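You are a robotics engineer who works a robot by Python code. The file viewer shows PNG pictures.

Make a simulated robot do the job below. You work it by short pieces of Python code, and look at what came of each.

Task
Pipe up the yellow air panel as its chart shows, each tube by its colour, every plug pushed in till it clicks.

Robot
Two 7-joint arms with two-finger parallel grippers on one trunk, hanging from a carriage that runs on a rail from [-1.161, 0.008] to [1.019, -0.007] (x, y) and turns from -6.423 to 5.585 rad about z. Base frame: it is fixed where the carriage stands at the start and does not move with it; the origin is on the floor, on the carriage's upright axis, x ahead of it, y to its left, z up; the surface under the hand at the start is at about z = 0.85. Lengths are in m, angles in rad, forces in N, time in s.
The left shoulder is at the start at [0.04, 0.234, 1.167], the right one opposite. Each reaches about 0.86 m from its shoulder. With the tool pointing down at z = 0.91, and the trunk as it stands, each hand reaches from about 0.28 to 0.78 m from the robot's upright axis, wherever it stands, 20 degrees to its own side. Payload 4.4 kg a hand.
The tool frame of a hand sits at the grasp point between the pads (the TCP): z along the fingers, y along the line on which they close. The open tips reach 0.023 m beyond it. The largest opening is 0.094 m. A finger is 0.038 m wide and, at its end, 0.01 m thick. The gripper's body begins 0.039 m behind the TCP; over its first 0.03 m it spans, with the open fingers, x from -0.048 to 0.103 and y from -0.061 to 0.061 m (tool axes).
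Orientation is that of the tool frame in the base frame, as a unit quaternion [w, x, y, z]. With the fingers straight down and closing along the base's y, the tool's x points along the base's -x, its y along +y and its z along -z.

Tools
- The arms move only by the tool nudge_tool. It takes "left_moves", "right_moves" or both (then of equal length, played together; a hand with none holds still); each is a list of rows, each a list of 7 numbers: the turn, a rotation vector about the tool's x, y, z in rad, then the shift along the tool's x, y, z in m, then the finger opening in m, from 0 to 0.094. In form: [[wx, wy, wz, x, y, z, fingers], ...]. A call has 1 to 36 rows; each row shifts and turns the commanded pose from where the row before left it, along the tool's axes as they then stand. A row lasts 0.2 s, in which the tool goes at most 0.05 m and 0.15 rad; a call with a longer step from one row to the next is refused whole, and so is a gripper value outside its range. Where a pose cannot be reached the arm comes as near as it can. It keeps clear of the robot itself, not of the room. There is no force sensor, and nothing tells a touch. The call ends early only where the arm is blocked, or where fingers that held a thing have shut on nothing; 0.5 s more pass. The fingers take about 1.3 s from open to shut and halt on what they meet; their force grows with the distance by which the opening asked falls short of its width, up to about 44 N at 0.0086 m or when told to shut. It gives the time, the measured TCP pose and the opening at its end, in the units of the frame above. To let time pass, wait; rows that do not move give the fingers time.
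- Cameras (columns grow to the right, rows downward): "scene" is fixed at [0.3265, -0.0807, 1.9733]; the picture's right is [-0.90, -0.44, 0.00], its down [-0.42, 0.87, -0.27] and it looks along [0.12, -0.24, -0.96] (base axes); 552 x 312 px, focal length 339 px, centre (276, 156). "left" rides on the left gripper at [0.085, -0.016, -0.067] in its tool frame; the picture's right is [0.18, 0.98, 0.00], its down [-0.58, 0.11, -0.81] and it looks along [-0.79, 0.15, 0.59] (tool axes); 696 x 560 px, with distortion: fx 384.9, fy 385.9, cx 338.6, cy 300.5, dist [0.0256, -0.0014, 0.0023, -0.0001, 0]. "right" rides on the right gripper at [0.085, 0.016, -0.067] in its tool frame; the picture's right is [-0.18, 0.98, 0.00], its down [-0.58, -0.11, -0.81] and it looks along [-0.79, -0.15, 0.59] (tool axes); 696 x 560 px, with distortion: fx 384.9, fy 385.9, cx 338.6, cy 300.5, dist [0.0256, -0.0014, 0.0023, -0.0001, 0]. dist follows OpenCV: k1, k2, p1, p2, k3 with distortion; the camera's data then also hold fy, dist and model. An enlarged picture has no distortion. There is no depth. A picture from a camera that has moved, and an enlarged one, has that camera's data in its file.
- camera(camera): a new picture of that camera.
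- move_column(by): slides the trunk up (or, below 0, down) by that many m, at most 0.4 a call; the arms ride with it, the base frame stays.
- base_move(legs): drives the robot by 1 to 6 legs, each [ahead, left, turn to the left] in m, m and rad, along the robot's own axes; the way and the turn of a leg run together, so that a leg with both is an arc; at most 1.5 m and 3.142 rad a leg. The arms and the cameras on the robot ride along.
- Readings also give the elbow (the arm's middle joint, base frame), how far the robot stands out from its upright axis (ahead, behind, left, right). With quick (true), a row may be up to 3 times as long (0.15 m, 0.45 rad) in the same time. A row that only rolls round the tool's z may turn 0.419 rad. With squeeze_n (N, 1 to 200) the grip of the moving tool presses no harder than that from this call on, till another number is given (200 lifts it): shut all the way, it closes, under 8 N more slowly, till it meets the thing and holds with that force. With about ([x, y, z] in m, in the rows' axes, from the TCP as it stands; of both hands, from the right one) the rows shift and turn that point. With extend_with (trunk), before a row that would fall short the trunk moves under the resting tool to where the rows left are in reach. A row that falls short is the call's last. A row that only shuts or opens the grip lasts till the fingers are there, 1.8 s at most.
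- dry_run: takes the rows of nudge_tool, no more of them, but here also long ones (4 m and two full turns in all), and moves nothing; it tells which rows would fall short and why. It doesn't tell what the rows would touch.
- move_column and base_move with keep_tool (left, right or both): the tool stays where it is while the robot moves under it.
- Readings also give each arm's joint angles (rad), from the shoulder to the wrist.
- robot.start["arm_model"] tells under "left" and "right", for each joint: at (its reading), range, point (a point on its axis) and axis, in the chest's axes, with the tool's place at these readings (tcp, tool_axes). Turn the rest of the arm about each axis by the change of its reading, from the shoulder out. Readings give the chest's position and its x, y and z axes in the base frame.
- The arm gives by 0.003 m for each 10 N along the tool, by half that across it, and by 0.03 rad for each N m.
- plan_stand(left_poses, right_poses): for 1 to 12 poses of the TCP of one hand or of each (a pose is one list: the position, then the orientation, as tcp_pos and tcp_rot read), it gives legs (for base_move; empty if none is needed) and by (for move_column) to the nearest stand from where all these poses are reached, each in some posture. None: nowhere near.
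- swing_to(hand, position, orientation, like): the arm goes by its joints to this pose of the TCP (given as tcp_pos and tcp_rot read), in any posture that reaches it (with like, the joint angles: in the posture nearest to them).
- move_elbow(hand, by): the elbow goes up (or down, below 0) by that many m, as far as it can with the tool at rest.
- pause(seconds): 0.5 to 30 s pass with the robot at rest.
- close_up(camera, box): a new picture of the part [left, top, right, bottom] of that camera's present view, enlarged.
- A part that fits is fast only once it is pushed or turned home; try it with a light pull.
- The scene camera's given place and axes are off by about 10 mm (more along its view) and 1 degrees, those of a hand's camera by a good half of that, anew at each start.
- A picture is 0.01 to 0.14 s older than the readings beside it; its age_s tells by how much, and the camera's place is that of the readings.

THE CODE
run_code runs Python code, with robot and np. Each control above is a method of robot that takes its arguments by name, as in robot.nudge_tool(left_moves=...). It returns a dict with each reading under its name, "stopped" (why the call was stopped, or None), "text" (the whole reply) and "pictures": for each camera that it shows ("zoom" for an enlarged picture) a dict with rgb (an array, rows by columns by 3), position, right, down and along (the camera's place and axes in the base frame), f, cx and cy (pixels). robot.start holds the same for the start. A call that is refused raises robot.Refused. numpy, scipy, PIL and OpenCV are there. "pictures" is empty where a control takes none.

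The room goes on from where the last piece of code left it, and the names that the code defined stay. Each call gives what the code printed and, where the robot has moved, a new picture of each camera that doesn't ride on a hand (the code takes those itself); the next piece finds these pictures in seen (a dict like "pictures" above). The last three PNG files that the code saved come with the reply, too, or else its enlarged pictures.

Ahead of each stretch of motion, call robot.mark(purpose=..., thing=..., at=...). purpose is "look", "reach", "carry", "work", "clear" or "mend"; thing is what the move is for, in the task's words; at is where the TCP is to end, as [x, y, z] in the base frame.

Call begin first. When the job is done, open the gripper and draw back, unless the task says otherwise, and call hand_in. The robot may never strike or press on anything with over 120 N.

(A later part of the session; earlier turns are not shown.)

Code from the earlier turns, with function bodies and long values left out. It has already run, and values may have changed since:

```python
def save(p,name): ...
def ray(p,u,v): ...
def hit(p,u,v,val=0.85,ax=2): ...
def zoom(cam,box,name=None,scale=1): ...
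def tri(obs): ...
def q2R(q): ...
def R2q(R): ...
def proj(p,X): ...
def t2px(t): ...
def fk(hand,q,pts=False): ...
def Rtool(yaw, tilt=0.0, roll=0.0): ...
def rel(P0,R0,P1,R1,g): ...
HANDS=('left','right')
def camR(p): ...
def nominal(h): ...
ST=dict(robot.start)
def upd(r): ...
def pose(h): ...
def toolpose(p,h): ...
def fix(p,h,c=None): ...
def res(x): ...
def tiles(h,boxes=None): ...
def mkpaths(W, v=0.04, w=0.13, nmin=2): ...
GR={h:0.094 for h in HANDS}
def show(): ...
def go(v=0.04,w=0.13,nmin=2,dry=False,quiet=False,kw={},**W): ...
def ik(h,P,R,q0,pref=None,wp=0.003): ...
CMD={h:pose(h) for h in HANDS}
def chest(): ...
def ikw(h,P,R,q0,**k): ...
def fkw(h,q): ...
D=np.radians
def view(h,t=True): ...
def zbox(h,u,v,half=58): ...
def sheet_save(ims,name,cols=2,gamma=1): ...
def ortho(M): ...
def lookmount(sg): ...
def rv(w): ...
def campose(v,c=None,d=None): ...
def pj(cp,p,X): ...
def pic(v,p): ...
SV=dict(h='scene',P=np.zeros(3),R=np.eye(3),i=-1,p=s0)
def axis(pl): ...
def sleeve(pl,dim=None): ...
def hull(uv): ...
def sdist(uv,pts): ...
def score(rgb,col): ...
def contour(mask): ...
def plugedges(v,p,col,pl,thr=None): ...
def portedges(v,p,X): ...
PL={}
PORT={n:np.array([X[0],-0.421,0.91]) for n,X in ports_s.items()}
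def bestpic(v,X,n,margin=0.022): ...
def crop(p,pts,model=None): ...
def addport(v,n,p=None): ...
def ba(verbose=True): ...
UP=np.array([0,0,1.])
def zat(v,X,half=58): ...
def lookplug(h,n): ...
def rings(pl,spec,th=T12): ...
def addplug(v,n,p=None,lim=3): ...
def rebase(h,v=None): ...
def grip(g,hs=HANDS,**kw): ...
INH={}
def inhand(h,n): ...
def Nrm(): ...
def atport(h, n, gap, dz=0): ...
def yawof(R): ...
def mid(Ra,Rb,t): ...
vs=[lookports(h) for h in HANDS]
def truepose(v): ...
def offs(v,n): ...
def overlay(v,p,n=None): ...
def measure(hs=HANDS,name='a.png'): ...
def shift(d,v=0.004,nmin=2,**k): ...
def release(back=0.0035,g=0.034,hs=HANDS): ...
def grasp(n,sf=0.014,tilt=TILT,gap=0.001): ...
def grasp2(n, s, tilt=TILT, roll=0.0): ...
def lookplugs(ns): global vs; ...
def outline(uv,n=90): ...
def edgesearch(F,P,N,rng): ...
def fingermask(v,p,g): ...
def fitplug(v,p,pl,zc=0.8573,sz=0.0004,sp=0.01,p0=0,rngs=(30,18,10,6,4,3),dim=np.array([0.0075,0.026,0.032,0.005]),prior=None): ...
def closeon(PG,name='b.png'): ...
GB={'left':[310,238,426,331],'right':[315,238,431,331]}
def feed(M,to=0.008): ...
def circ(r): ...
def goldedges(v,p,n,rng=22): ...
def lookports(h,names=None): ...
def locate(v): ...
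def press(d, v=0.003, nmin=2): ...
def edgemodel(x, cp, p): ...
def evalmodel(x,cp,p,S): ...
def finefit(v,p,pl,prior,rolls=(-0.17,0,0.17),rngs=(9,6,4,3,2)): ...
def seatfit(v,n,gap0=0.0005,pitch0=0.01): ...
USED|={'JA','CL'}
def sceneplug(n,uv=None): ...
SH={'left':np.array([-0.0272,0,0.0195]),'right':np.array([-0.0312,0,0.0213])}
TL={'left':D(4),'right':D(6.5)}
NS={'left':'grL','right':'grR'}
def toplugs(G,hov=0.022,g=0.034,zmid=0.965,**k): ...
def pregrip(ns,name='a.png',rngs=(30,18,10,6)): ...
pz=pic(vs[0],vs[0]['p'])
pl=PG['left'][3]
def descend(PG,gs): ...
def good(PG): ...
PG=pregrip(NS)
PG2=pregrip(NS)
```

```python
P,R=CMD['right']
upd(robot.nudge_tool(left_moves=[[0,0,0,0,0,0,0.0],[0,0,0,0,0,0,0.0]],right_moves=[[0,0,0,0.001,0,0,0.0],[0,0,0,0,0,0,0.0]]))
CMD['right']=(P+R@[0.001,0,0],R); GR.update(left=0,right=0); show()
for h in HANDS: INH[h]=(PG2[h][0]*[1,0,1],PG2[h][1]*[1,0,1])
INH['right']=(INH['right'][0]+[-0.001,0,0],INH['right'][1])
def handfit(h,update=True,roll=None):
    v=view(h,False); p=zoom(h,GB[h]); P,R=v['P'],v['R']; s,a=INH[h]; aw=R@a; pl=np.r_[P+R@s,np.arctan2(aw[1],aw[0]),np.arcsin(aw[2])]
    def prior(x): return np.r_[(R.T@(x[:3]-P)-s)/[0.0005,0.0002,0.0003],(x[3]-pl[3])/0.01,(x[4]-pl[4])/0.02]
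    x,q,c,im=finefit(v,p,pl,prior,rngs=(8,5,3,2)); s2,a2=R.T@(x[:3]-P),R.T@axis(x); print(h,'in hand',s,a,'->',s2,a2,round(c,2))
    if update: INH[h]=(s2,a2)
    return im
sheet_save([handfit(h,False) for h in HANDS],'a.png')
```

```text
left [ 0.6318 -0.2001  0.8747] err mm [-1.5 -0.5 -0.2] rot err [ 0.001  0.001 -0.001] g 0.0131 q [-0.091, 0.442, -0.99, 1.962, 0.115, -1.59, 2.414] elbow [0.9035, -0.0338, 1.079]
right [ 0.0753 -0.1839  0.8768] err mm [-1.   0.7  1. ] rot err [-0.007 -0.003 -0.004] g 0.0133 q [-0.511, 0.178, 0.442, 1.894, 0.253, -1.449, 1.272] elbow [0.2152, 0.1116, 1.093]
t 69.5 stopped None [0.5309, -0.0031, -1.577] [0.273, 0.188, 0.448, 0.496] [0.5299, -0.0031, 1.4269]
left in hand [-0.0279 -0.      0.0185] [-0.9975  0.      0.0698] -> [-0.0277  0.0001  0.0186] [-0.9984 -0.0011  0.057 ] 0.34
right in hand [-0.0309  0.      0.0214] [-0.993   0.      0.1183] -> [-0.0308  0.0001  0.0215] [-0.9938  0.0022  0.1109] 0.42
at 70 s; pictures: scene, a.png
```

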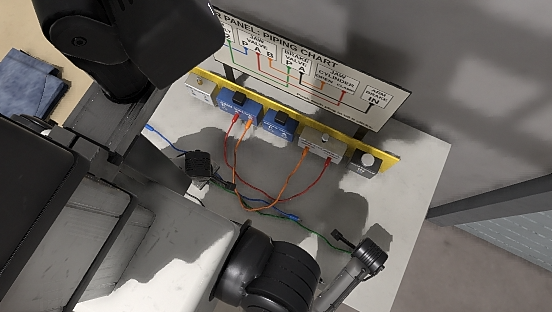

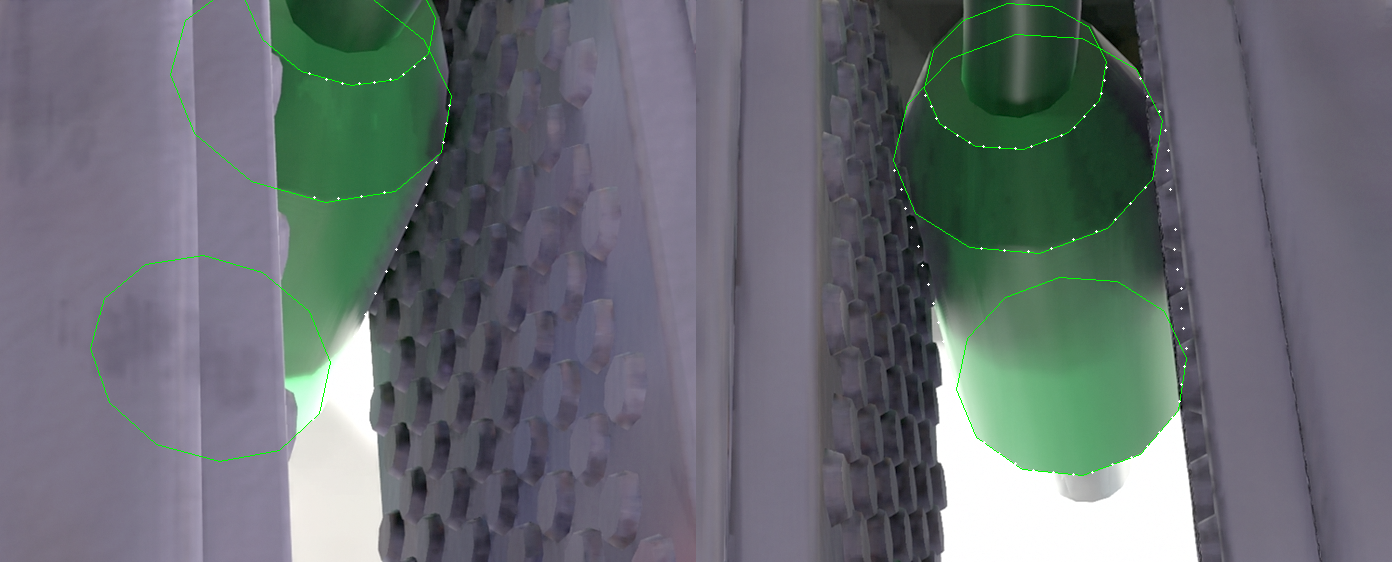

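```python
INH['left']=(np.array([-0.0277,0,0.0186]),np.array([-0.998,0,0.062])); INH['right']=(np.array([-0.0308,0,0.0215]),np.array([-0.9937,0,0.112]))
GB={'left':[310,228,426,321],'right':[315,238,431,331]}
TG={'left':'S2','right':'BP'}
CMD['left']=(CMD['left'][0]+[-0.001,-0.0003,-0.0008],CMD['left'][1])
via={'left':[(0.630,-0.175,0.905),(0.66,-0.185,0.975),(0.74,-0.30,0.972)],'right':[(0.087,-0.160,0.905),(0.22,-0.18,0.975),(0.475,-0.30,0.972)]}
def carry(via,fr,thing,gap=0.020,**k):
    W={}
    for h in via:
        P0,Ra=CMD[h]; P1,R1=atport(h,TG[h],gap)
        W[h]=[(p,mid(Ra,R1,f),0) for p,f in zip(via[h],fr)]+[(P1+Nrm()*0.018+0.003*UP,R1,0),(P1,R1,0)]
    robot.mark(purpose='carry',thing=thing,at=list(map(float,W['left'][-1][0])))
    return go(v=0.032,w=0.13,**W,**k)
r=carry(via,(0.1,0.5,0.95),'green tube')
if r: M=measure(); zoom('scene',[150,80,400,290],'b.png',2)
```

```text
left [ 0.7522 -0.3813  0.9268] err mm [-0.1  0.3  0.1] rot err [-0.     0.006  0.005] g 0.0131 q [0.471, 0.785, -1.169, 1.859, 0.695, -1.328, 1.019] elbow [1.0067, -0.1868, 1.1781]
right [ 0.5056 -0.3785  0.9263] err mm [-1.2 -2.7 -1.6] rot err [-0.001  0.002 -0.002] g 0.0133 q [0.072, -0.016, -0.621, 1.698, -0.04, -1.674, 0.618] elbow [0.3162, -0.0951, 1.0558]
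t 74.1 stopped None [0.5309, -0.0032, -1.577] [0.424, 0.094, 0.557, 0.302] [0.5299, -0.0031, 1.427]
left ports ['JP'] gold [('JP', 48, np.float64(1.008)), ('JA', 20, np.float64(1.004))]
  rms 0.8841128156439911
left S2 d [-2.5  0.3 -4.2  0.2 -0.5 -0.4] shoulder mm [ 0.11 19.82 -0.21] tip [ 0.12  5.82 -0.17] axis [ 0.0006 -0.9999  0.0027]
right ports ['BA'] gold [('JB', 32, np.float64(0.999)), ('BP', 18, np.float64(1.005)), ('BA', 29, np.float64(1.002)), ('OP', 24, np.float64(0.993))]
  rms 0.5701269929451405
right BP d [-1.3  0.8  0.3  0.3  0.1  0.4] shoulder mm [-0.92 17.35 -1.06] tip [-0.95  3.35 -1.03] axis [-0.0019 -1.      0.0023]
at 74 s; pictures: scene, a.png, b.png
```

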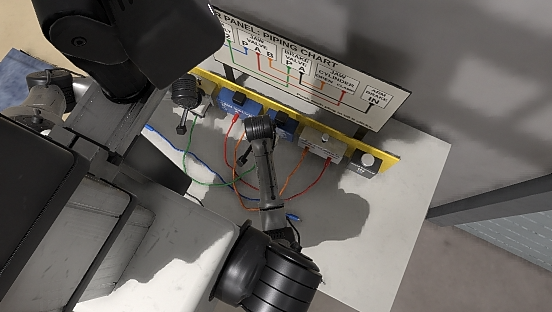

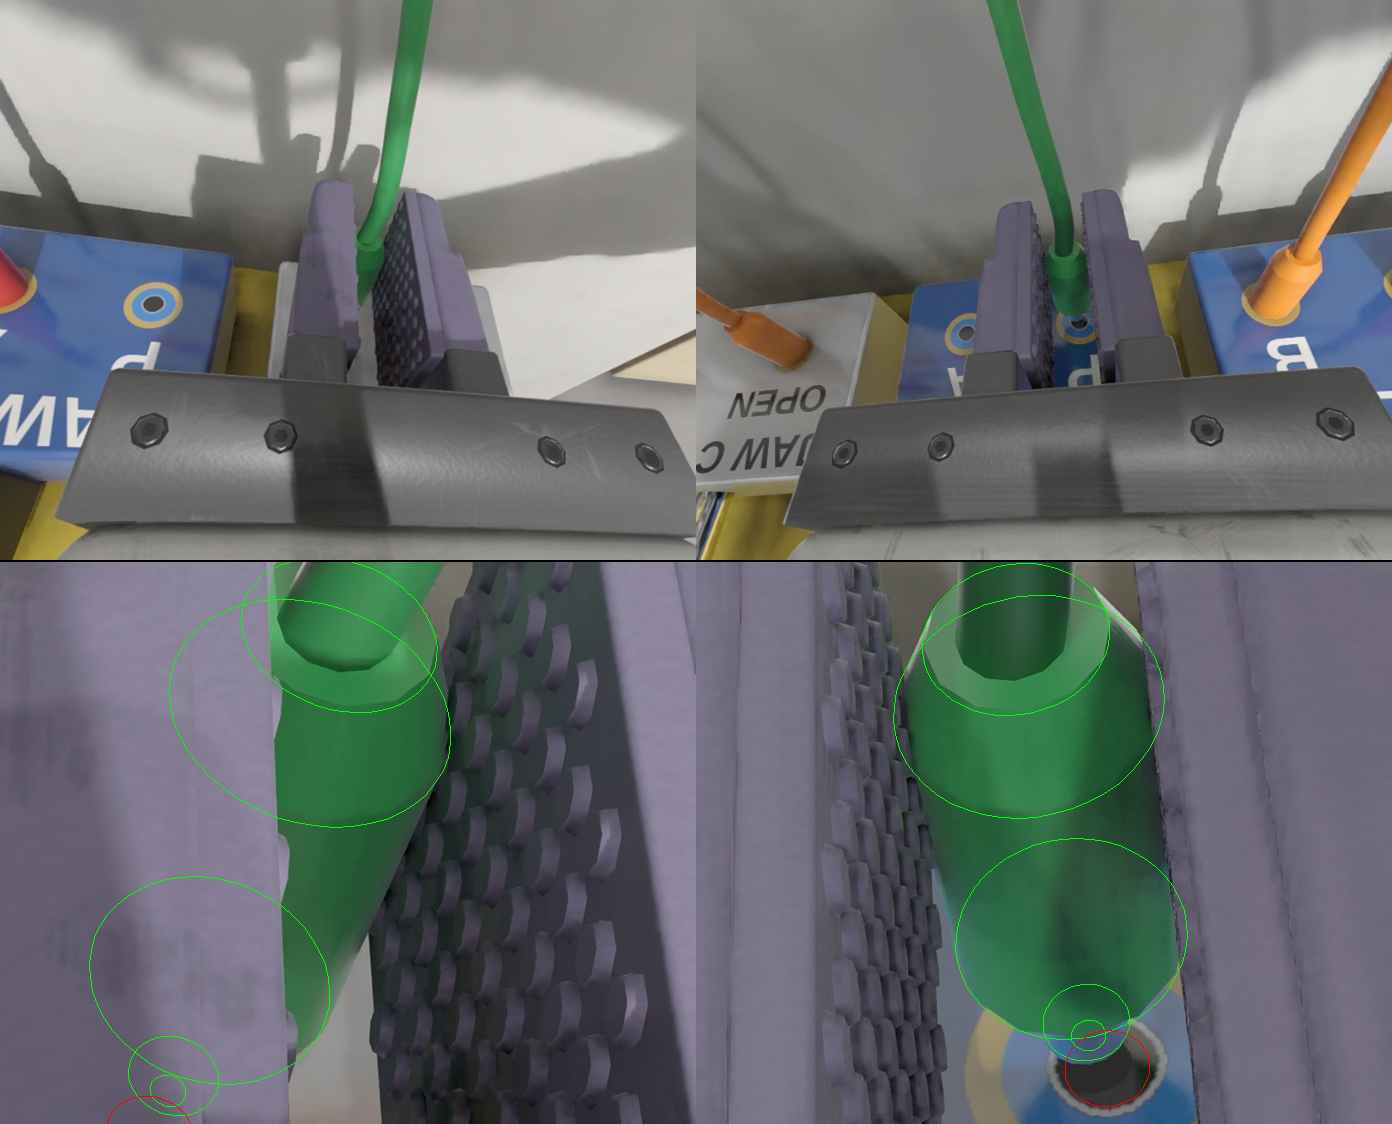

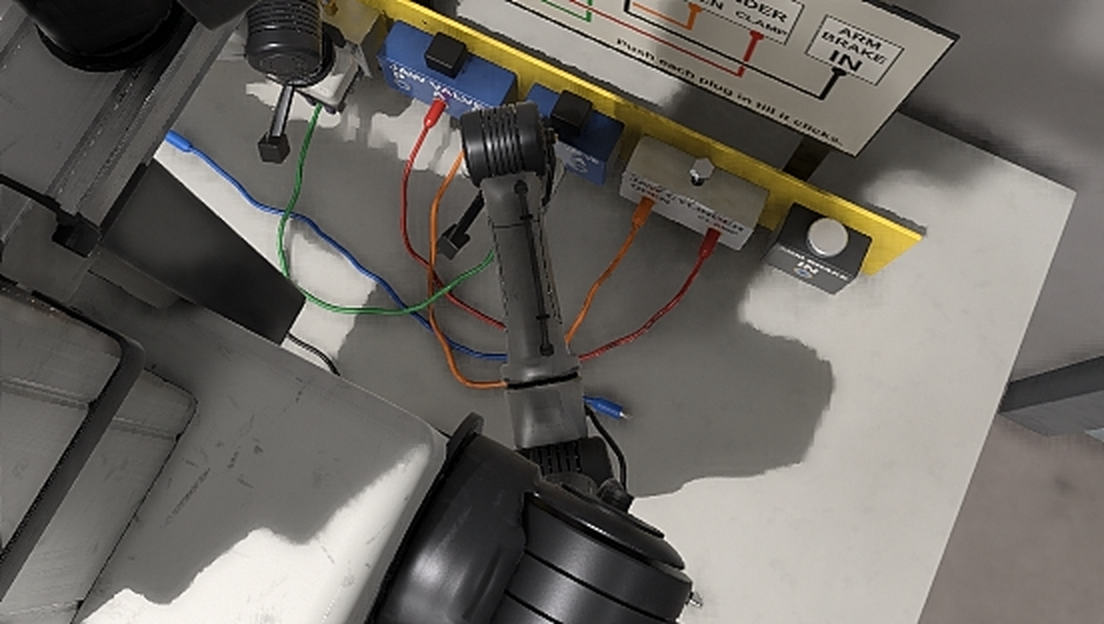

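```python
def feed(M,to=0.008):
    d={}
    for h,(v,sh,tip) in M.items():
        d[h]=[[-tip[0],-max(tip[1]-0.003,0.0005),-tip[2]],[-tip[0],to-sh[1],-tip[2]+0.0002]]
    shift(d,v=0.003); return measure(list(M))
robot.mark(purpose='work',thing='green tube plugs',at=list(map(float,atport('left','S2',0)[0])))
M=feed(M)
def entered(M): return all(m[1][1]<0.0115 and abs(m[1][0])<0.0009 and abs(m[1][2])<0.0009 for m in M.values())
if entered(M):
    press({h:[0,-0.018,0.0018-0.5*M[h][1][2],0.010] for h in HANDS},v=0.004)
    M=measure(); print(ST['chest axes'])
```

```text
left [ 0.7523 -0.3898  0.9268] err mm [ 0.2  3.6 -0.3] rot err [ 0.004  0.001 -0.002] g 0.0131 q [0.489, 0.771, -1.166, 1.831, 0.71, -1.328, 0.993] elbow [1.0033, -0.192, 1.178]
right [ 0.5078 -0.3854  0.9295] err mm [ 0.1 -0.3  0.4] rot err [ 0.003  0.004 -0.002] g 0.0133 q [0.091, -0.023, -0.614, 1.681, -0.033, -1.679, 0.613] elbow [0.3206, -0.1016, 1.0594]
t 75.6 stopped None [0.5309, -0.0031, -1.577] [0.434, 0.094, 0.554, 0.301] [0.5291, -0.0031, 1.4272]
left ports ['JP'] gold [('JP', 46, np.float64(1.011))]
  rms 0.7838982197833646
left S2 d [-0.1  0.3  1.6 -0.5 -1.6  0.1] shoulder mm [-0.41 10.26  0.08] tip [-0.42 -3.74  0.02] axis [-0.0005 -0.9999 -0.0039]
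right ports ['BA'] gold [('JB', 24, np.float64(1.001)), ('BP', 8, np.float64(1.001)), ('BA', 31, np.float64(1.001)), ('OP', 19, np.float64(1.002))]
  rms 0.5626897195723407
right BP d [-0.5 -0.8  1.4 -0.8  1.  -1.1] shoulder mm [ 0.21 11.41  0.48] tip [ 0.19 -2.59  0.44] axis [-0.0009 -1.     -0.0027]
left [ 0.7523 -0.4014  0.9272] err mm [ 0.4  9.9 -1.6] rot err [ 0.015  0.002 -0.005] g 0.0131 q [0.51, 0.754, -1.157, 1.792, 0.728, -1.328, 0.967] elbow [0.9998, -0.1988, 1.1762]
right [ 0.507  -0.3945  0.9276] err mm [-0.5  8.5 -2.9] rot err [ 0.016 -0.002  0.001] g 0.0133 q [0.122, -0.03, -0.602, 1.646, -0.017, -1.672, 0.599] elbow [0.322, -0.1151, 1.0596]
t 77.0 stopped None [0.5309, -0.0031, -1.577] [0.445, 0.094, 0.55, 0.3] [0.5294, -0.0007, 1.4264]
left ports ['S1', 'JP'] gold [('S1', 20, np.float64(1.001)), ('JP', 48, np.float64(1.01))]
  rms 0.7856128641457575
left S2 d [-1.4 -2.5  5.2 -0.5 -0.4 -0.1] shoulder mm [-0.27 -0.16  0.31] tip [ -0.27 -14.16   0.25] axis [ 0.0003 -0.9999 -0.0041]
right ports ['BA'] gold [('JB', 31, np.float64(1.001)), ('BP', 11, np.float64(1.0)), ('BA', 48, np.float64(1.0)), ('OP', 7, np.float64(0.908))]
  rms 2.2417405091308007
right BP d [-0.6  1.1  0.8 -0.3 -0.4  0.9] shoulder mm [0.14 0.96 0.47] tip [  0.16 -13.04   0.39] axis [ 0.0017 -1.     -0.0055]
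[[-0.0062, -1.0, -0.004], [1.0, -0.0062, 0.0002], [-0.0003, -0.004, 1.0]]
at 77 s; pictures: scene, a.png
```

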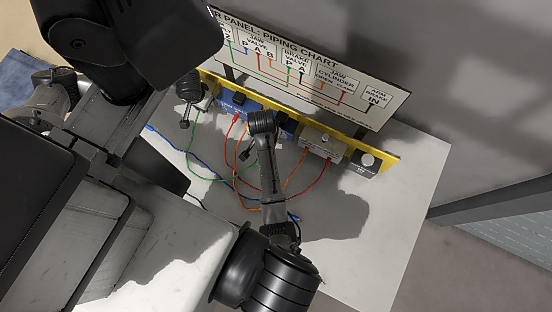

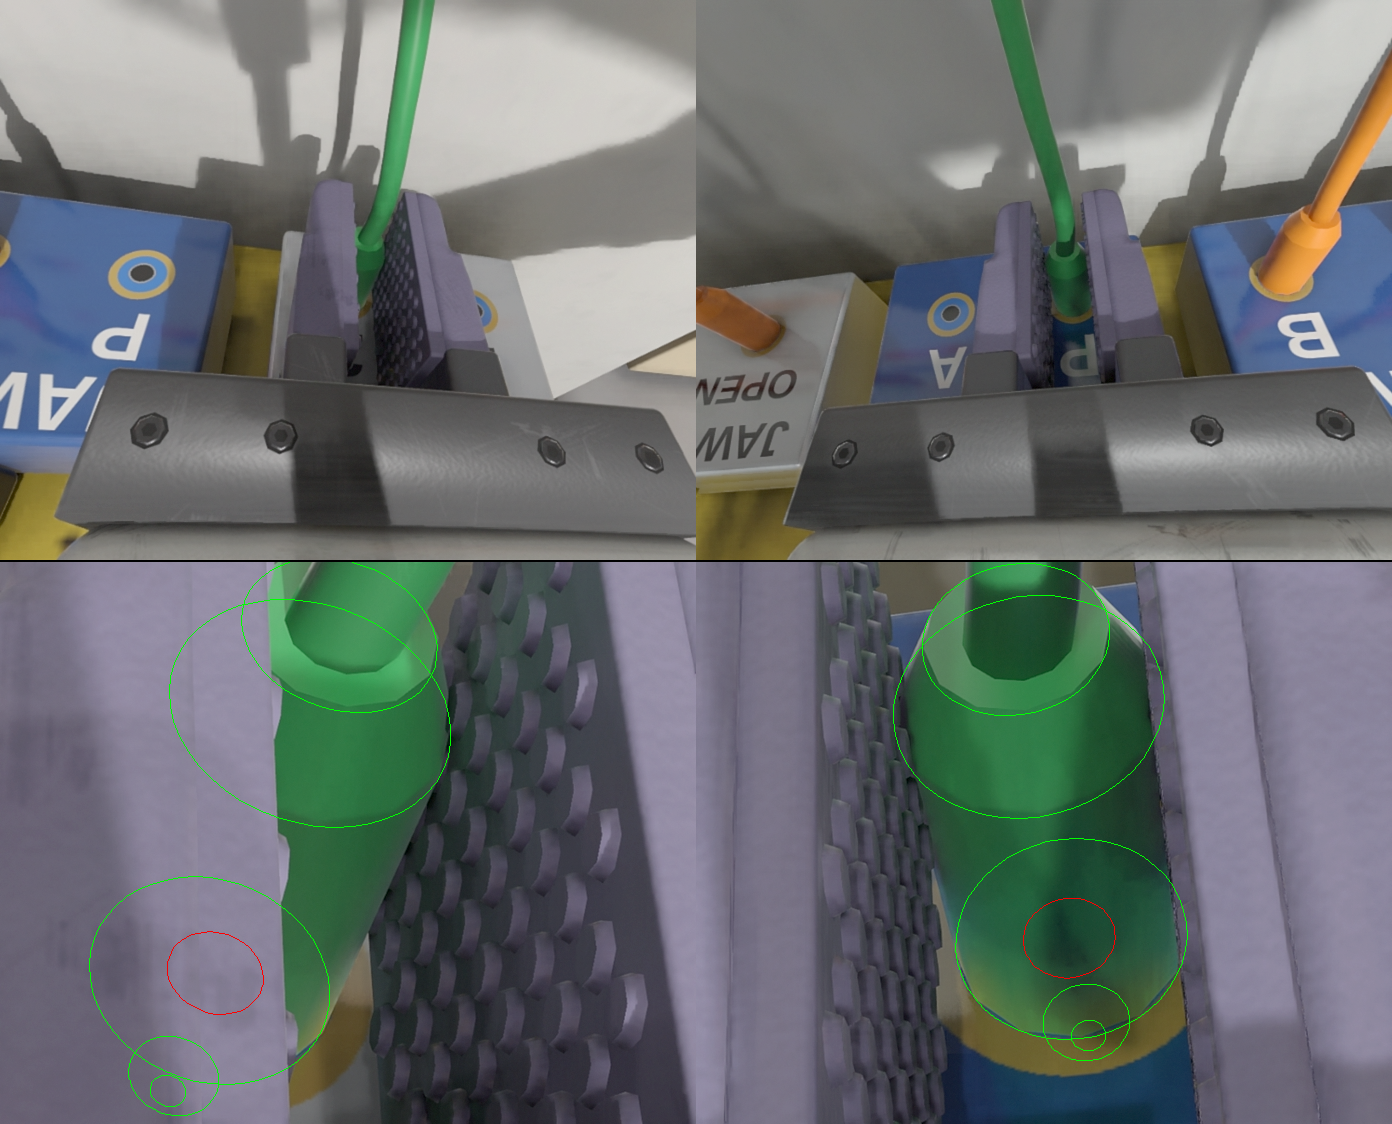

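```python
press({'left':[0,-0.002,0.0003,0.002],'right':[0,-0.002,0.0003,0.004]},v=0.003)
M1=measure(name='b.png')
press({'left':[0,0.016,-0.0027,-0.016],'right':[0,0.0165,-0.0027,-0.018]},v=0.006)
M=measure(name='b.png'); print(ST['chest axes'])
if all(M[h][1][1]-M1[h][1][1]<0.0005 for h in HANDS):
    robot.mark(purpose='clear',thing='green tube plugs',at=list(map(float,CMD['left'][0])))
    release(0.004,0.036)
    M=measure(name='b.png')
    sheet_save([seatfit(M[h][0],TG[h],0.0003,0.0)[3] for h in HANDS],'a.png')
```

```text
left [ 0.7522 -0.4013  0.9271] err mm [ 0.3 11.9 -1.9] rot err [ 0.012 -0.    -0.002] g 0.0131 q [0.511, 0.752, -1.157, 1.792, 0.723, -1.33, 0.969] elbow [0.9985, -0.2006, 1.1787]
right [ 0.507  -0.3946  0.9277] err mm [-0.5 10.3 -3.1] rot err [ 0.02  -0.002  0.001] g 0.0133 q [0.126, -0.031, -0.6, 1.644, -0.017, -1.674, 0.599] elbow [0.3241, -0.1162, 1.0608]
t 77.8 stopped None [0.5309, -0.0031, -1.577] [0.445, 0.094, 0.55, 0.3] [0.5301, -0.0006, 1.4274]
left ports ['S1', 'JP'] gold [('S1', 20, np.float64(0.997)), ('JP', 48, np.float64(1.007))]
  rms 0.7652858183199986
left S2 d [ 1.7 -0.8  2.4 -0.4 -0.5 -0. ] shoulder mm [-0.26 -0.2   0.3 ] tip [ -0.26 -14.19   0.27] axis [ 0.0004 -0.9999 -0.0015]
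right ports ['BA'] gold [('JB', 32, np.float64(1.001)), ('BP', 11, np.float64(1.0)), ('BA', 48, np.float64(1.0)), ('OP', 8, np.float64(0.907))]
  rms 2.140094606397655
right BP d [ 0.2  1.5  0.6 -0.3 -0.3  0.8] shoulder mm [0.14 0.94 0.48] tip [  0.16 -13.05   0.39] axis [ 0.0015 -1.     -0.0063]
left [ 0.7524 -0.4013  0.9271] err mm [ 0.4 -3.8  0.6] rot err [-0.006  0.004 -0.005] g 0.0131 q [0.496, 0.761, -1.157, 1.806, 0.717, -1.326, 0.976] elbow [0.9997, -0.1933, 1.1754]
right [ 0.5069 -0.3944  0.9275] err mm [-0.7 -5.7 -0.8] rot err [-0.004 -0.002  0.001] g 0.0133 q [0.105, -0.026, -0.604, 1.662, -0.024, -1.67, 0.6] elbow [0.3201, -0.1074, 1.0575]
t 78.9 stopped None [0.5309, -0.0032, -1.577] [0.444, 0.094, 0.552, 0.3] [0.5305, -0.0059, 1.4265]
left ports ['S1', 'JP'] gold [('S1', 20, np.float64(1.002)), ('JP', 48, np.float64(1.014))]
  rms 0.8025881819976678
left S2 d [-2.  -6.4  4.1 -0.5 -0.5 -0.2] shoulder mm [-0.22 -0.22  0.25] tip [ -0.23 -14.22   0.3 ] axis [-0.0009 -0.9999  0.0035]
right ports ['BA'] gold [('JB', 32, np.float64(1.0)), ('BP', 10, np.float64(0.998)), ('BA', 48, np.float64(1.0)), ('OP', 19, np.float64(0.984))]
  rms 0.5313768192158119
right BP d [-1.7 -0.7  1.3 -0.3 -0.3  0.8] shoulder mm [0.09 1.04 0.51] tip [  0.12 -12.96   0.53] axis [ 0.0022 -1.      0.0013]
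[[-0.0064, -1.0, 0.0014], [1.0, -0.0064, 0.0004], [-0.0004, 0.0014, 1.0]]
left [ 0.7518 -0.4022  0.9261] err mm [-0.2 -0.7 -0.4] rot err [-0.003  0.004 -0.002] g 0.0363 q [0.497, 0.756, -1.157, 1.799, 0.717, -1.326, 0.972] elbow [0.9977, -0.1982, 1.1775]
right [ 0.5063 -0.394   0.9286] err mm [-1.3 -1.3  0.3] rot err [-0.004 -0.002 -0.005] g 0.0365 q [0.105, -0.028, -0.6, 1.66, -0.026, -1.67, 0.606] elbow [0.3201, -0.1074, 1.0575]
t 79.8 stopped None [0.5309, -0.0031, -1.577] [0.445, 0.094, 0.55, 0.3] [0.5287, -0.0033, 1.4276]
left ports ['JP'] gold [('S2', 29, np.float64(0.994)), ('JP', 48, np.float64(1.006))]
  rms 0.8344719249723438
left S2 d [-1.3 -4.5  2.6 -0.6  0.1 -0.1] shoulder mm [-0.92 -0.47 -0.74] tip [ -0.92 -14.47  -0.74] axis [ 0.0004 -0.9999  0.    ]
right ports [] gold [('JB', 32, np.float64(1.007)), ('BP', 32, np.float64(1.008)), ('OP', 23, np.float64(1.002))]
  rms 0.7191418668312024
right BP d [-2.1 -0.8 -1.3 -0.5 -0.1 -0.1] shoulder mm [-0.97  1.61  0.67] tip [ -1.05 -12.39   0.69] axis [-0.006  -1.      0.0017]
  seat S2 x,gap,z mm [0.04 0.08 0.1 ] yaw 0.007 pitch -0.001 roll -0.28 res 0.27
  seat BP x,gap,z mm [0.09 0.27 0.05] yaw -0.007 pitch 0.007 roll -0.28 res 0.3
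at 80 s; pictures: scene, b.png, a.png
```

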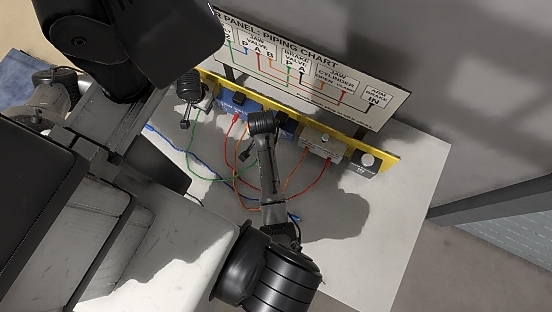

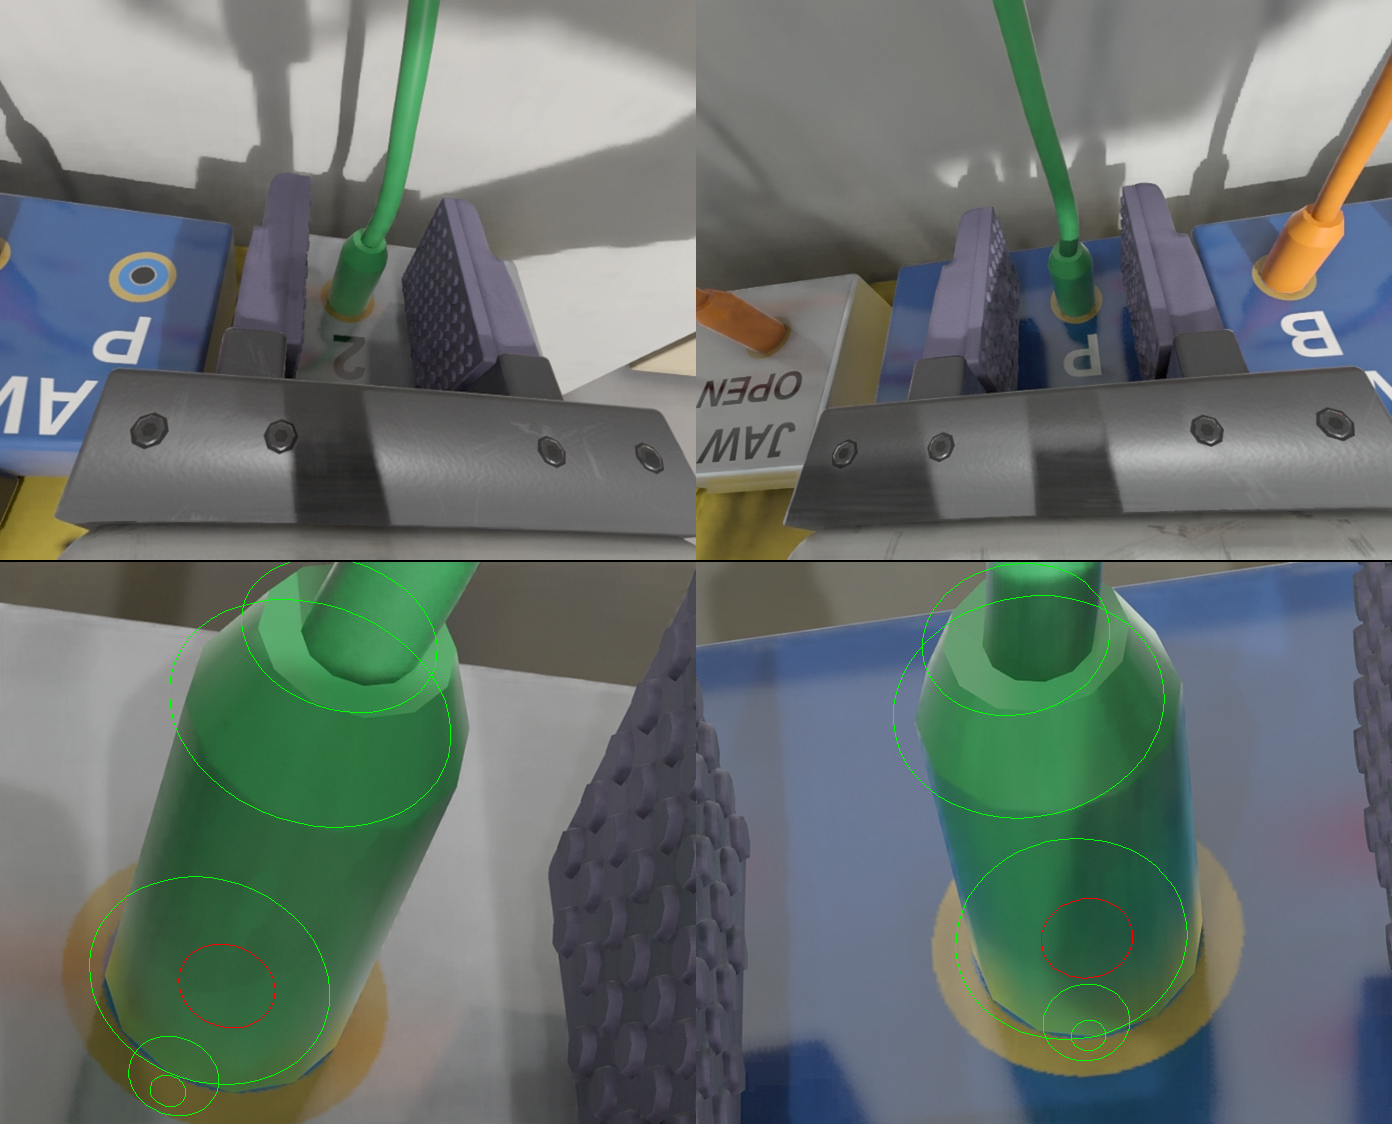

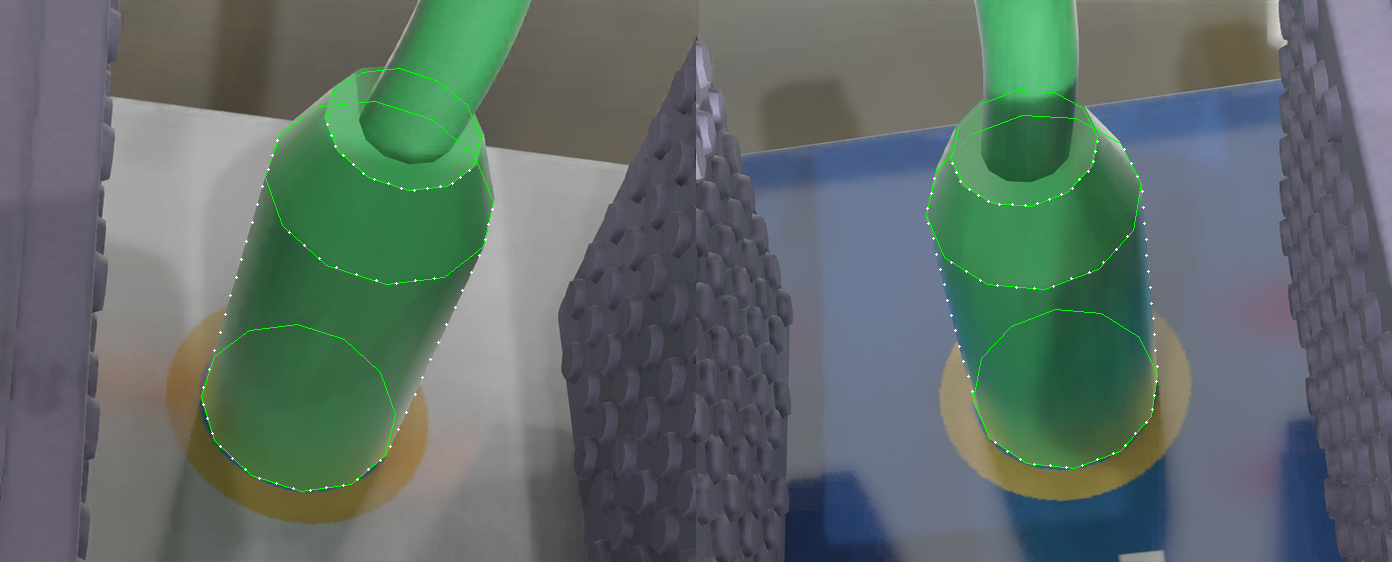

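```python
USED|={'S2','BP'}
for h in HANDS: rebase(h,M[h][0])
ROLL={'left':0,'right':0}
def atport(h,n,gap,dz=0):
    s,a=INH[h]; N=Nrm(); R=Rtool(np.arctan2(-N[1],-N[0]),np.arctan2(a[2],-a[0]),ROLL[h])
    return PORT[n]+N*gap+dz*UP-R@s,R
print(Rtool(-np.pi/2,0,D(-8))[:,2])
NS={'left':'blL','right':'blR'}; TG={'left':'S1','right':'JP'}
SH={'left':np.array([-0.029,0,0.0205]),'right':np.array([-0.029,0,0.0205])}; TL={'left':D(5.5),'right':D(5.5)}
zs1=zoom('scene',[180,140,380,280],'c.png',2)
ims=[sceneplug('blR'),sceneplug('blL')]; sheet_save(ims,'b.png')
G={h:grasp2(NS[h],SH[h],TL[h]) for h in HANDS}
for h in HANDS: INH[h]=(SH[h],np.array([-np.cos(TL[h]),0,np.sin(TL[h])]))
for rl in(0,4,7,10):
    ROLL={'left':D(-rl),'right':D(rl)}; rows={}
    for h in HANDS:
        seq=[CMD[h],G[h],atport(h,TG[h],0.03),atport(h,TG[h],-0.012)]; rows[h+'_moves']=[rel(*seq[i],*seq[i+1],0.034) for i in range(3)]
    print(rl,robot.dry_run(**rows)['text'])
```

```text
[-0.1392 -0.     -0.9903]
blR [ 0.2995 -0.2087  0.8573  3.1933 -0.    ] -> [ 0.2993 -0.2089  0.8573  3.1883  0.0001] 0.4732996916253045
blL [ 0.9161 -0.2683  0.8573 -0.1076 -0.0001] -> [ 0.9145 -0.2676  0.8573  0.0616 -0.    ] 0.8542293093578337
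0 every row is in reach
4 every row is in reach
7 every row is in reach
10 every row is in reach
at 80 s; pictures: scene, c.png, b.png
```

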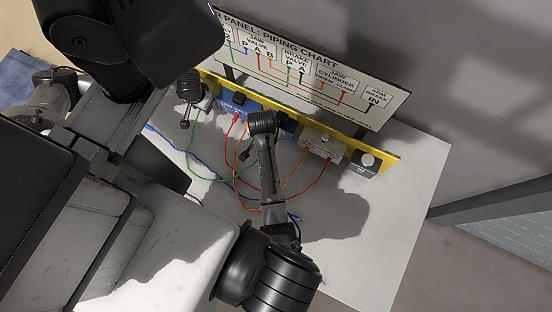

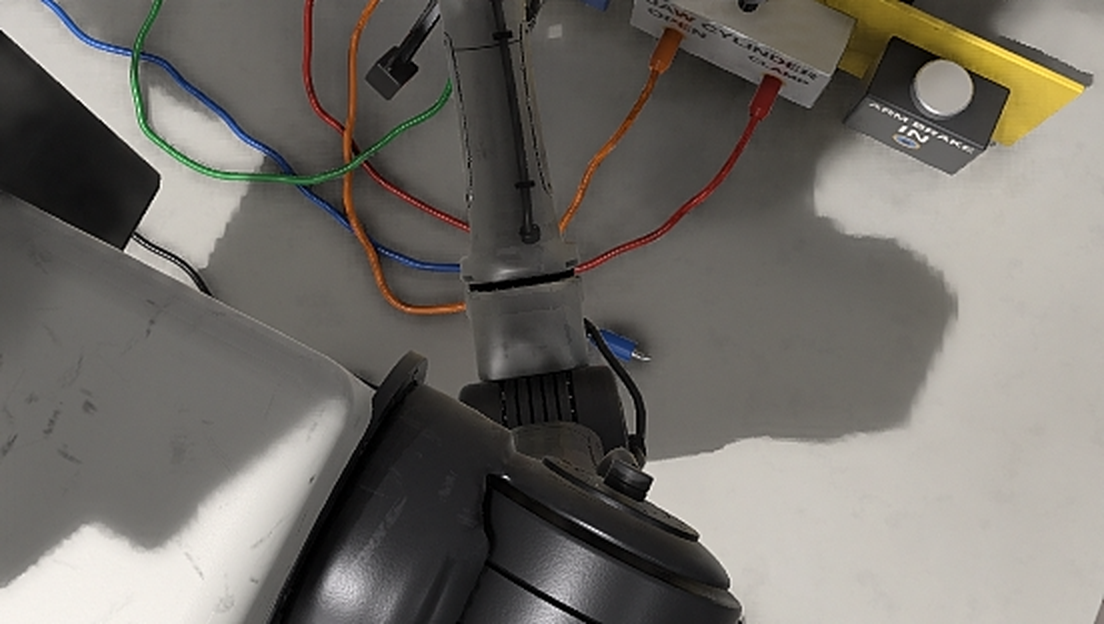

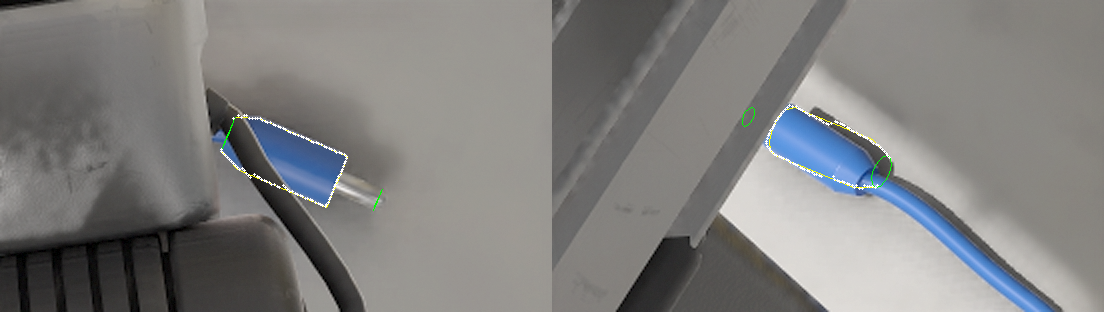

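```python
pz=pic(SV,zs1); print('green loop',[hit(pz,u/2,w/2,0.88)[:2].round(3) for u,w in[(137,100),(150,140),(200,172),(290,178)]])
PL['blL']=np.array([0.9161,-0.2683,0.8575,-0.1076,0])
G={h:grasp2(NS[h],SH[h],TL[h]) for h in HANDS}
robot.mark(purpose='reach',thing='blue tube plugs',at=list(map(float,G['left'][0])))
r=toplugs(G)
if r:
    lookplugs(NS); PG=pregrip(NS)
```

```text
green loop [array([ 0.712, -0.213]), array([ 0.688, -0.19 ]), array([ 0.643, -0.185]), array([ 0.581, -0.211])]
left [ 0.8871 -0.2654  0.8968] err mm [ 1.7 -0.4 -0.3] rot err [0.002 0.008 0.002] g 0.0335 q [-0.033, 1.033, -0.834, 1.96, 0.585, -1.208, 2.337] elbow [1.0742, -0.0587, 1.2173]
right [ 0.3293 -0.2076  0.8999] err mm [-0.8 -0.1  3. ] rot err [ 0.004  0.002 -0.001] g 0.0333 q [-0.529, -0.129, -0.066, 2.096, -0.246, -1.569, 1.51] elbow [0.3435, 0.1185, 1.0921]
t 83.1 stopped None [0.5309, -0.0031, -1.577] [0.314, 0.182, 0.627, 0.298] [0.5292, -0.0039, 1.4277]
left [ 0.9163 -0.2692  0.8577 -0.1157 -0.0026 -0.2528] in tool [-0.0258 -0.0007  0.0415] [-0.9958 -0.0096  0.0906] 0.13
right [ 0.2996 -0.2093  0.8579  3.1833 -0.0053 -0.2544] in tool [-0.0255  0.0005  0.0447] [-0.9947 -0.0041  0.103 ] 0.24
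at 83 s; pictures: scene, a.png
```

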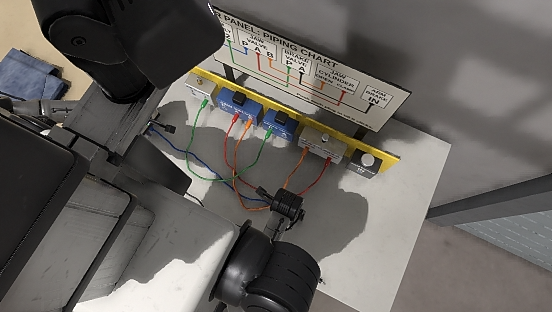

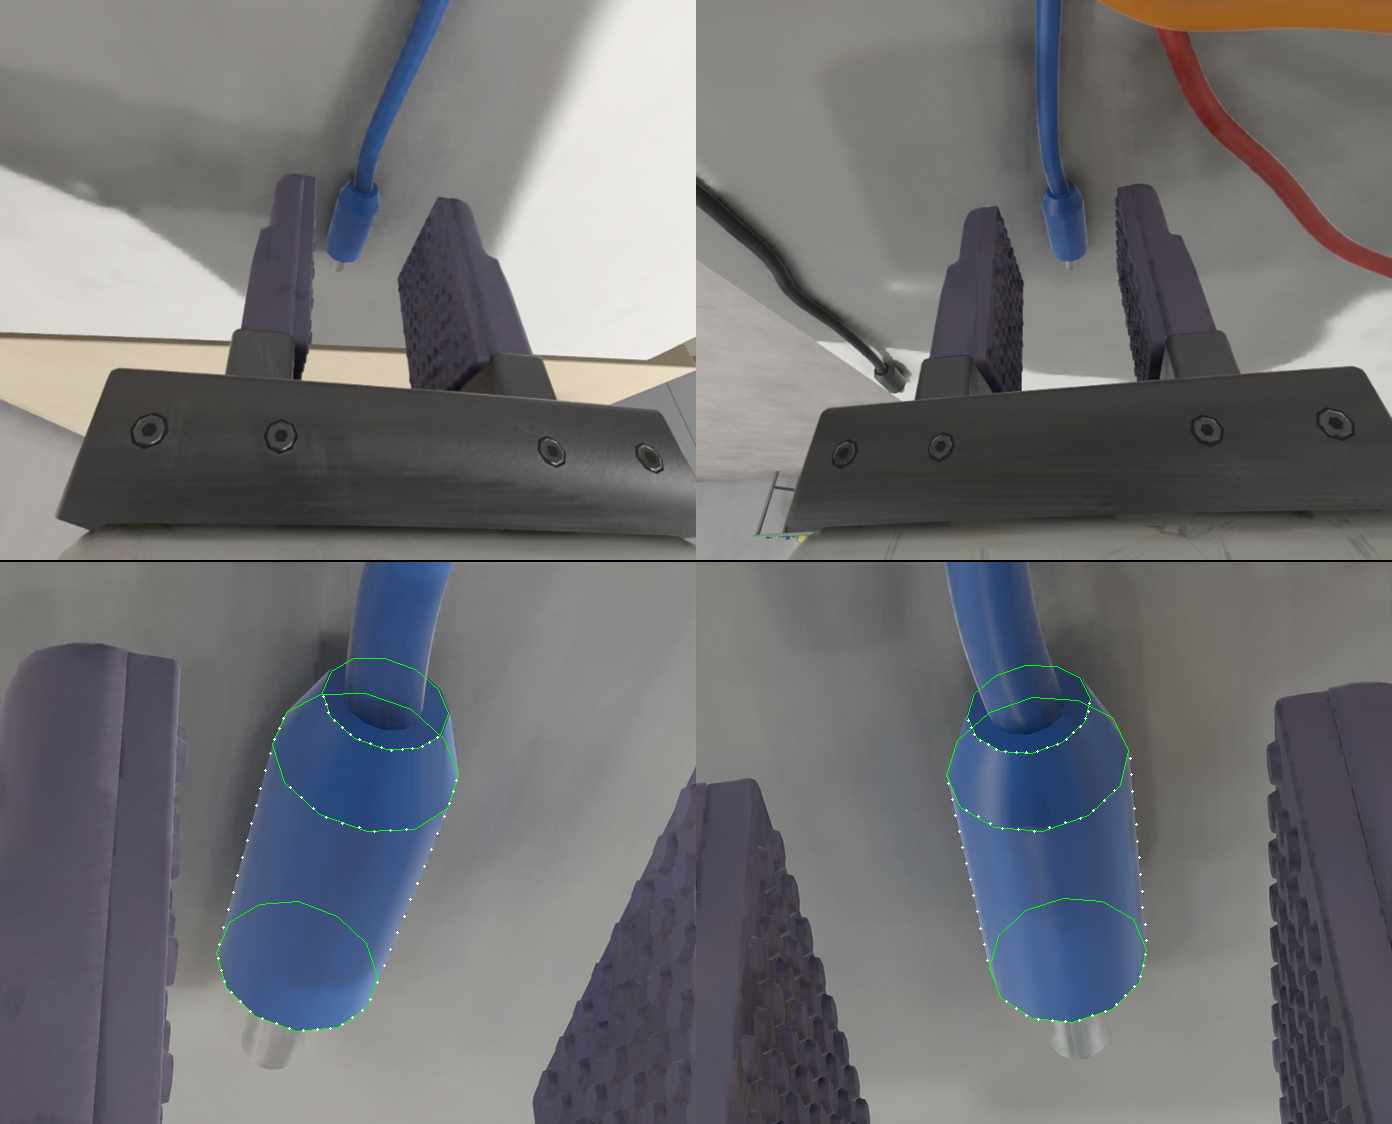

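```python
PG=descend(PG,{'left':0.034,'right':0.034})
GB={'left':[310,232,426,325],'right':[315,235,431,328]}
def good(PG): return all(-0.0015<PG[h][0][2]-SH[h][2]<0.0008 and abs(PG[h][0][0]-SH[h][0])<0.0018 and PG[h][2]<0.6 for h in PG)
if good(PG):
    closeon(PG); sheet_save([handfit(h,False) for h in HANDS],'b.png')
```

```text
left [ 0.8842 -0.2666  0.8755] err mm [-1.4 -1.   0.1] rot err [ 0.001 -0.006 -0.   ] g 0.0335 q [-0.033, 0.991, -0.848, 1.902, 0.546, -1.187, 2.318] elbow [1.064, -0.0623, 1.2012]
right [ 0.3305 -0.209   0.875 ] err mm [ 0.1 -1.  -0.5] rot err [0.    0.004 0.002] g 0.0332 q [-0.518, -0.119, -0.066, 2.014, -0.234, -1.497, 1.536] elbow [0.344, 0.1156, 1.0926]
t 84.6 stopped None [0.5309, -0.0031, -1.577] [0.313, 0.178, 0.618, 0.298] [0.529, -0.0036, 1.4276]
left [ 0.9145 -0.27    0.8565 -0.1138 -0.0024  0.2732] in tool [-0.0284  0.0001  0.022 ] [-0.9945  0.0023  0.1043] 0.15
right [ 0.2998 -0.2097  0.8585  3.187  -0.0013 -0.2425] in tool [-0.0289 -0.0007  0.0195] [-0.9949  0.0014  0.1012] 0.2
at 85 s; pictures: scene, a.png
```

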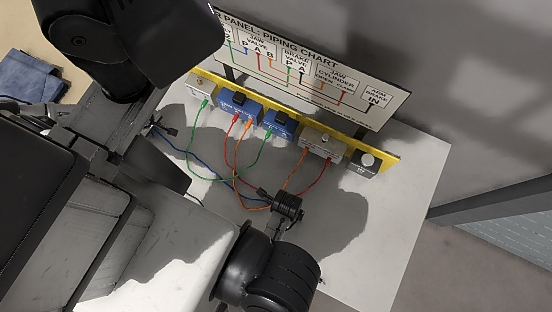

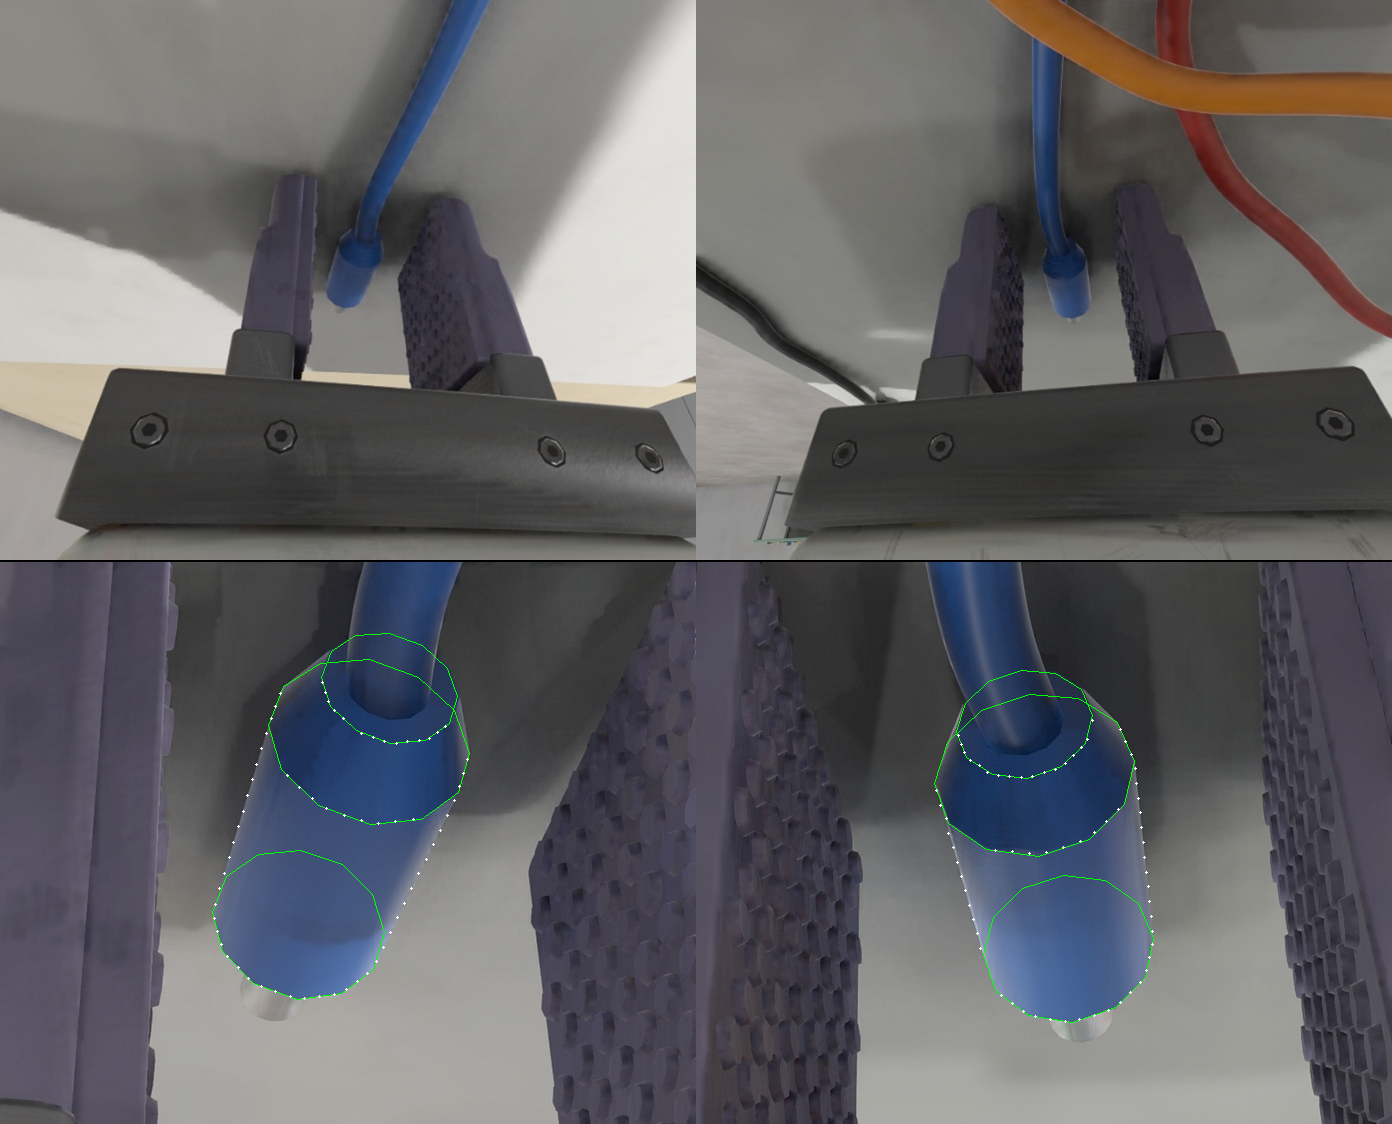

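```python
def closefix(PG,adj):
    rows={}
    for h in PG:
        d=np.array(adj.get(h,[0,0,0]),float); rows[h+'_moves']=[[0,0,0,*map(float,d),GR[h] if any(np.any(x) for x in adj.values()) else 0.0],[0,0,0,0,0,0,0.0]]
        CMD[h]=(CMD[h][0]+CMD[h][1]@d,CMD[h][1]); INH[h]=((PG[h][0]-d)*[1,0,1],PG[h][1]*[1,0,1])
    upd(robot.nudge_tool(**rows)); GR.update({h:0 for h in PG}); show()
closefix(PG,{'left':[0.0003,0,0.0015]})
sheet_save([handfit(h,False) for h in HANDS],'b.png')
```

```text
left [ 0.8848 -0.264   0.8759] err mm [-0.7  1.6  2.1] rot err [ 0.001 -0.006 -0.   ] g 0.0132 q [-0.033, 0.99, -0.85, 1.899, 0.545, -1.185, 2.318] elbow [1.0611, -0.0606, 1.2003]
right [ 0.3305 -0.2091  0.875 ] err mm [ 0.1 -1.1 -0.5] rot err [0.    0.002 0.002] g 0.0131 q [-0.518, -0.119, -0.066, 2.014, -0.234, -1.497, 1.536] elbow [0.344, 0.1156, 1.0926]
t 85.6 stopped None [0.5309, -0.0031, -1.577] [0.313, 0.178, 0.617, 0.298] [0.5291, -0.0037, 1.4275]
left in hand [-0.0287  0.      0.0205] [-0.9945  0.      0.1043] -> [-0.0288 -0.      0.0205] [-0.9941  0.002   0.1086] 0.23
right in hand [-0.0289 -0.      0.0195] [-0.9949  0.      0.1012] -> [-0.0289  0.0001  0.0195] [-0.9947  0.0051  0.1025] 0.47
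at 86 s; pictures: scene, b.png
```

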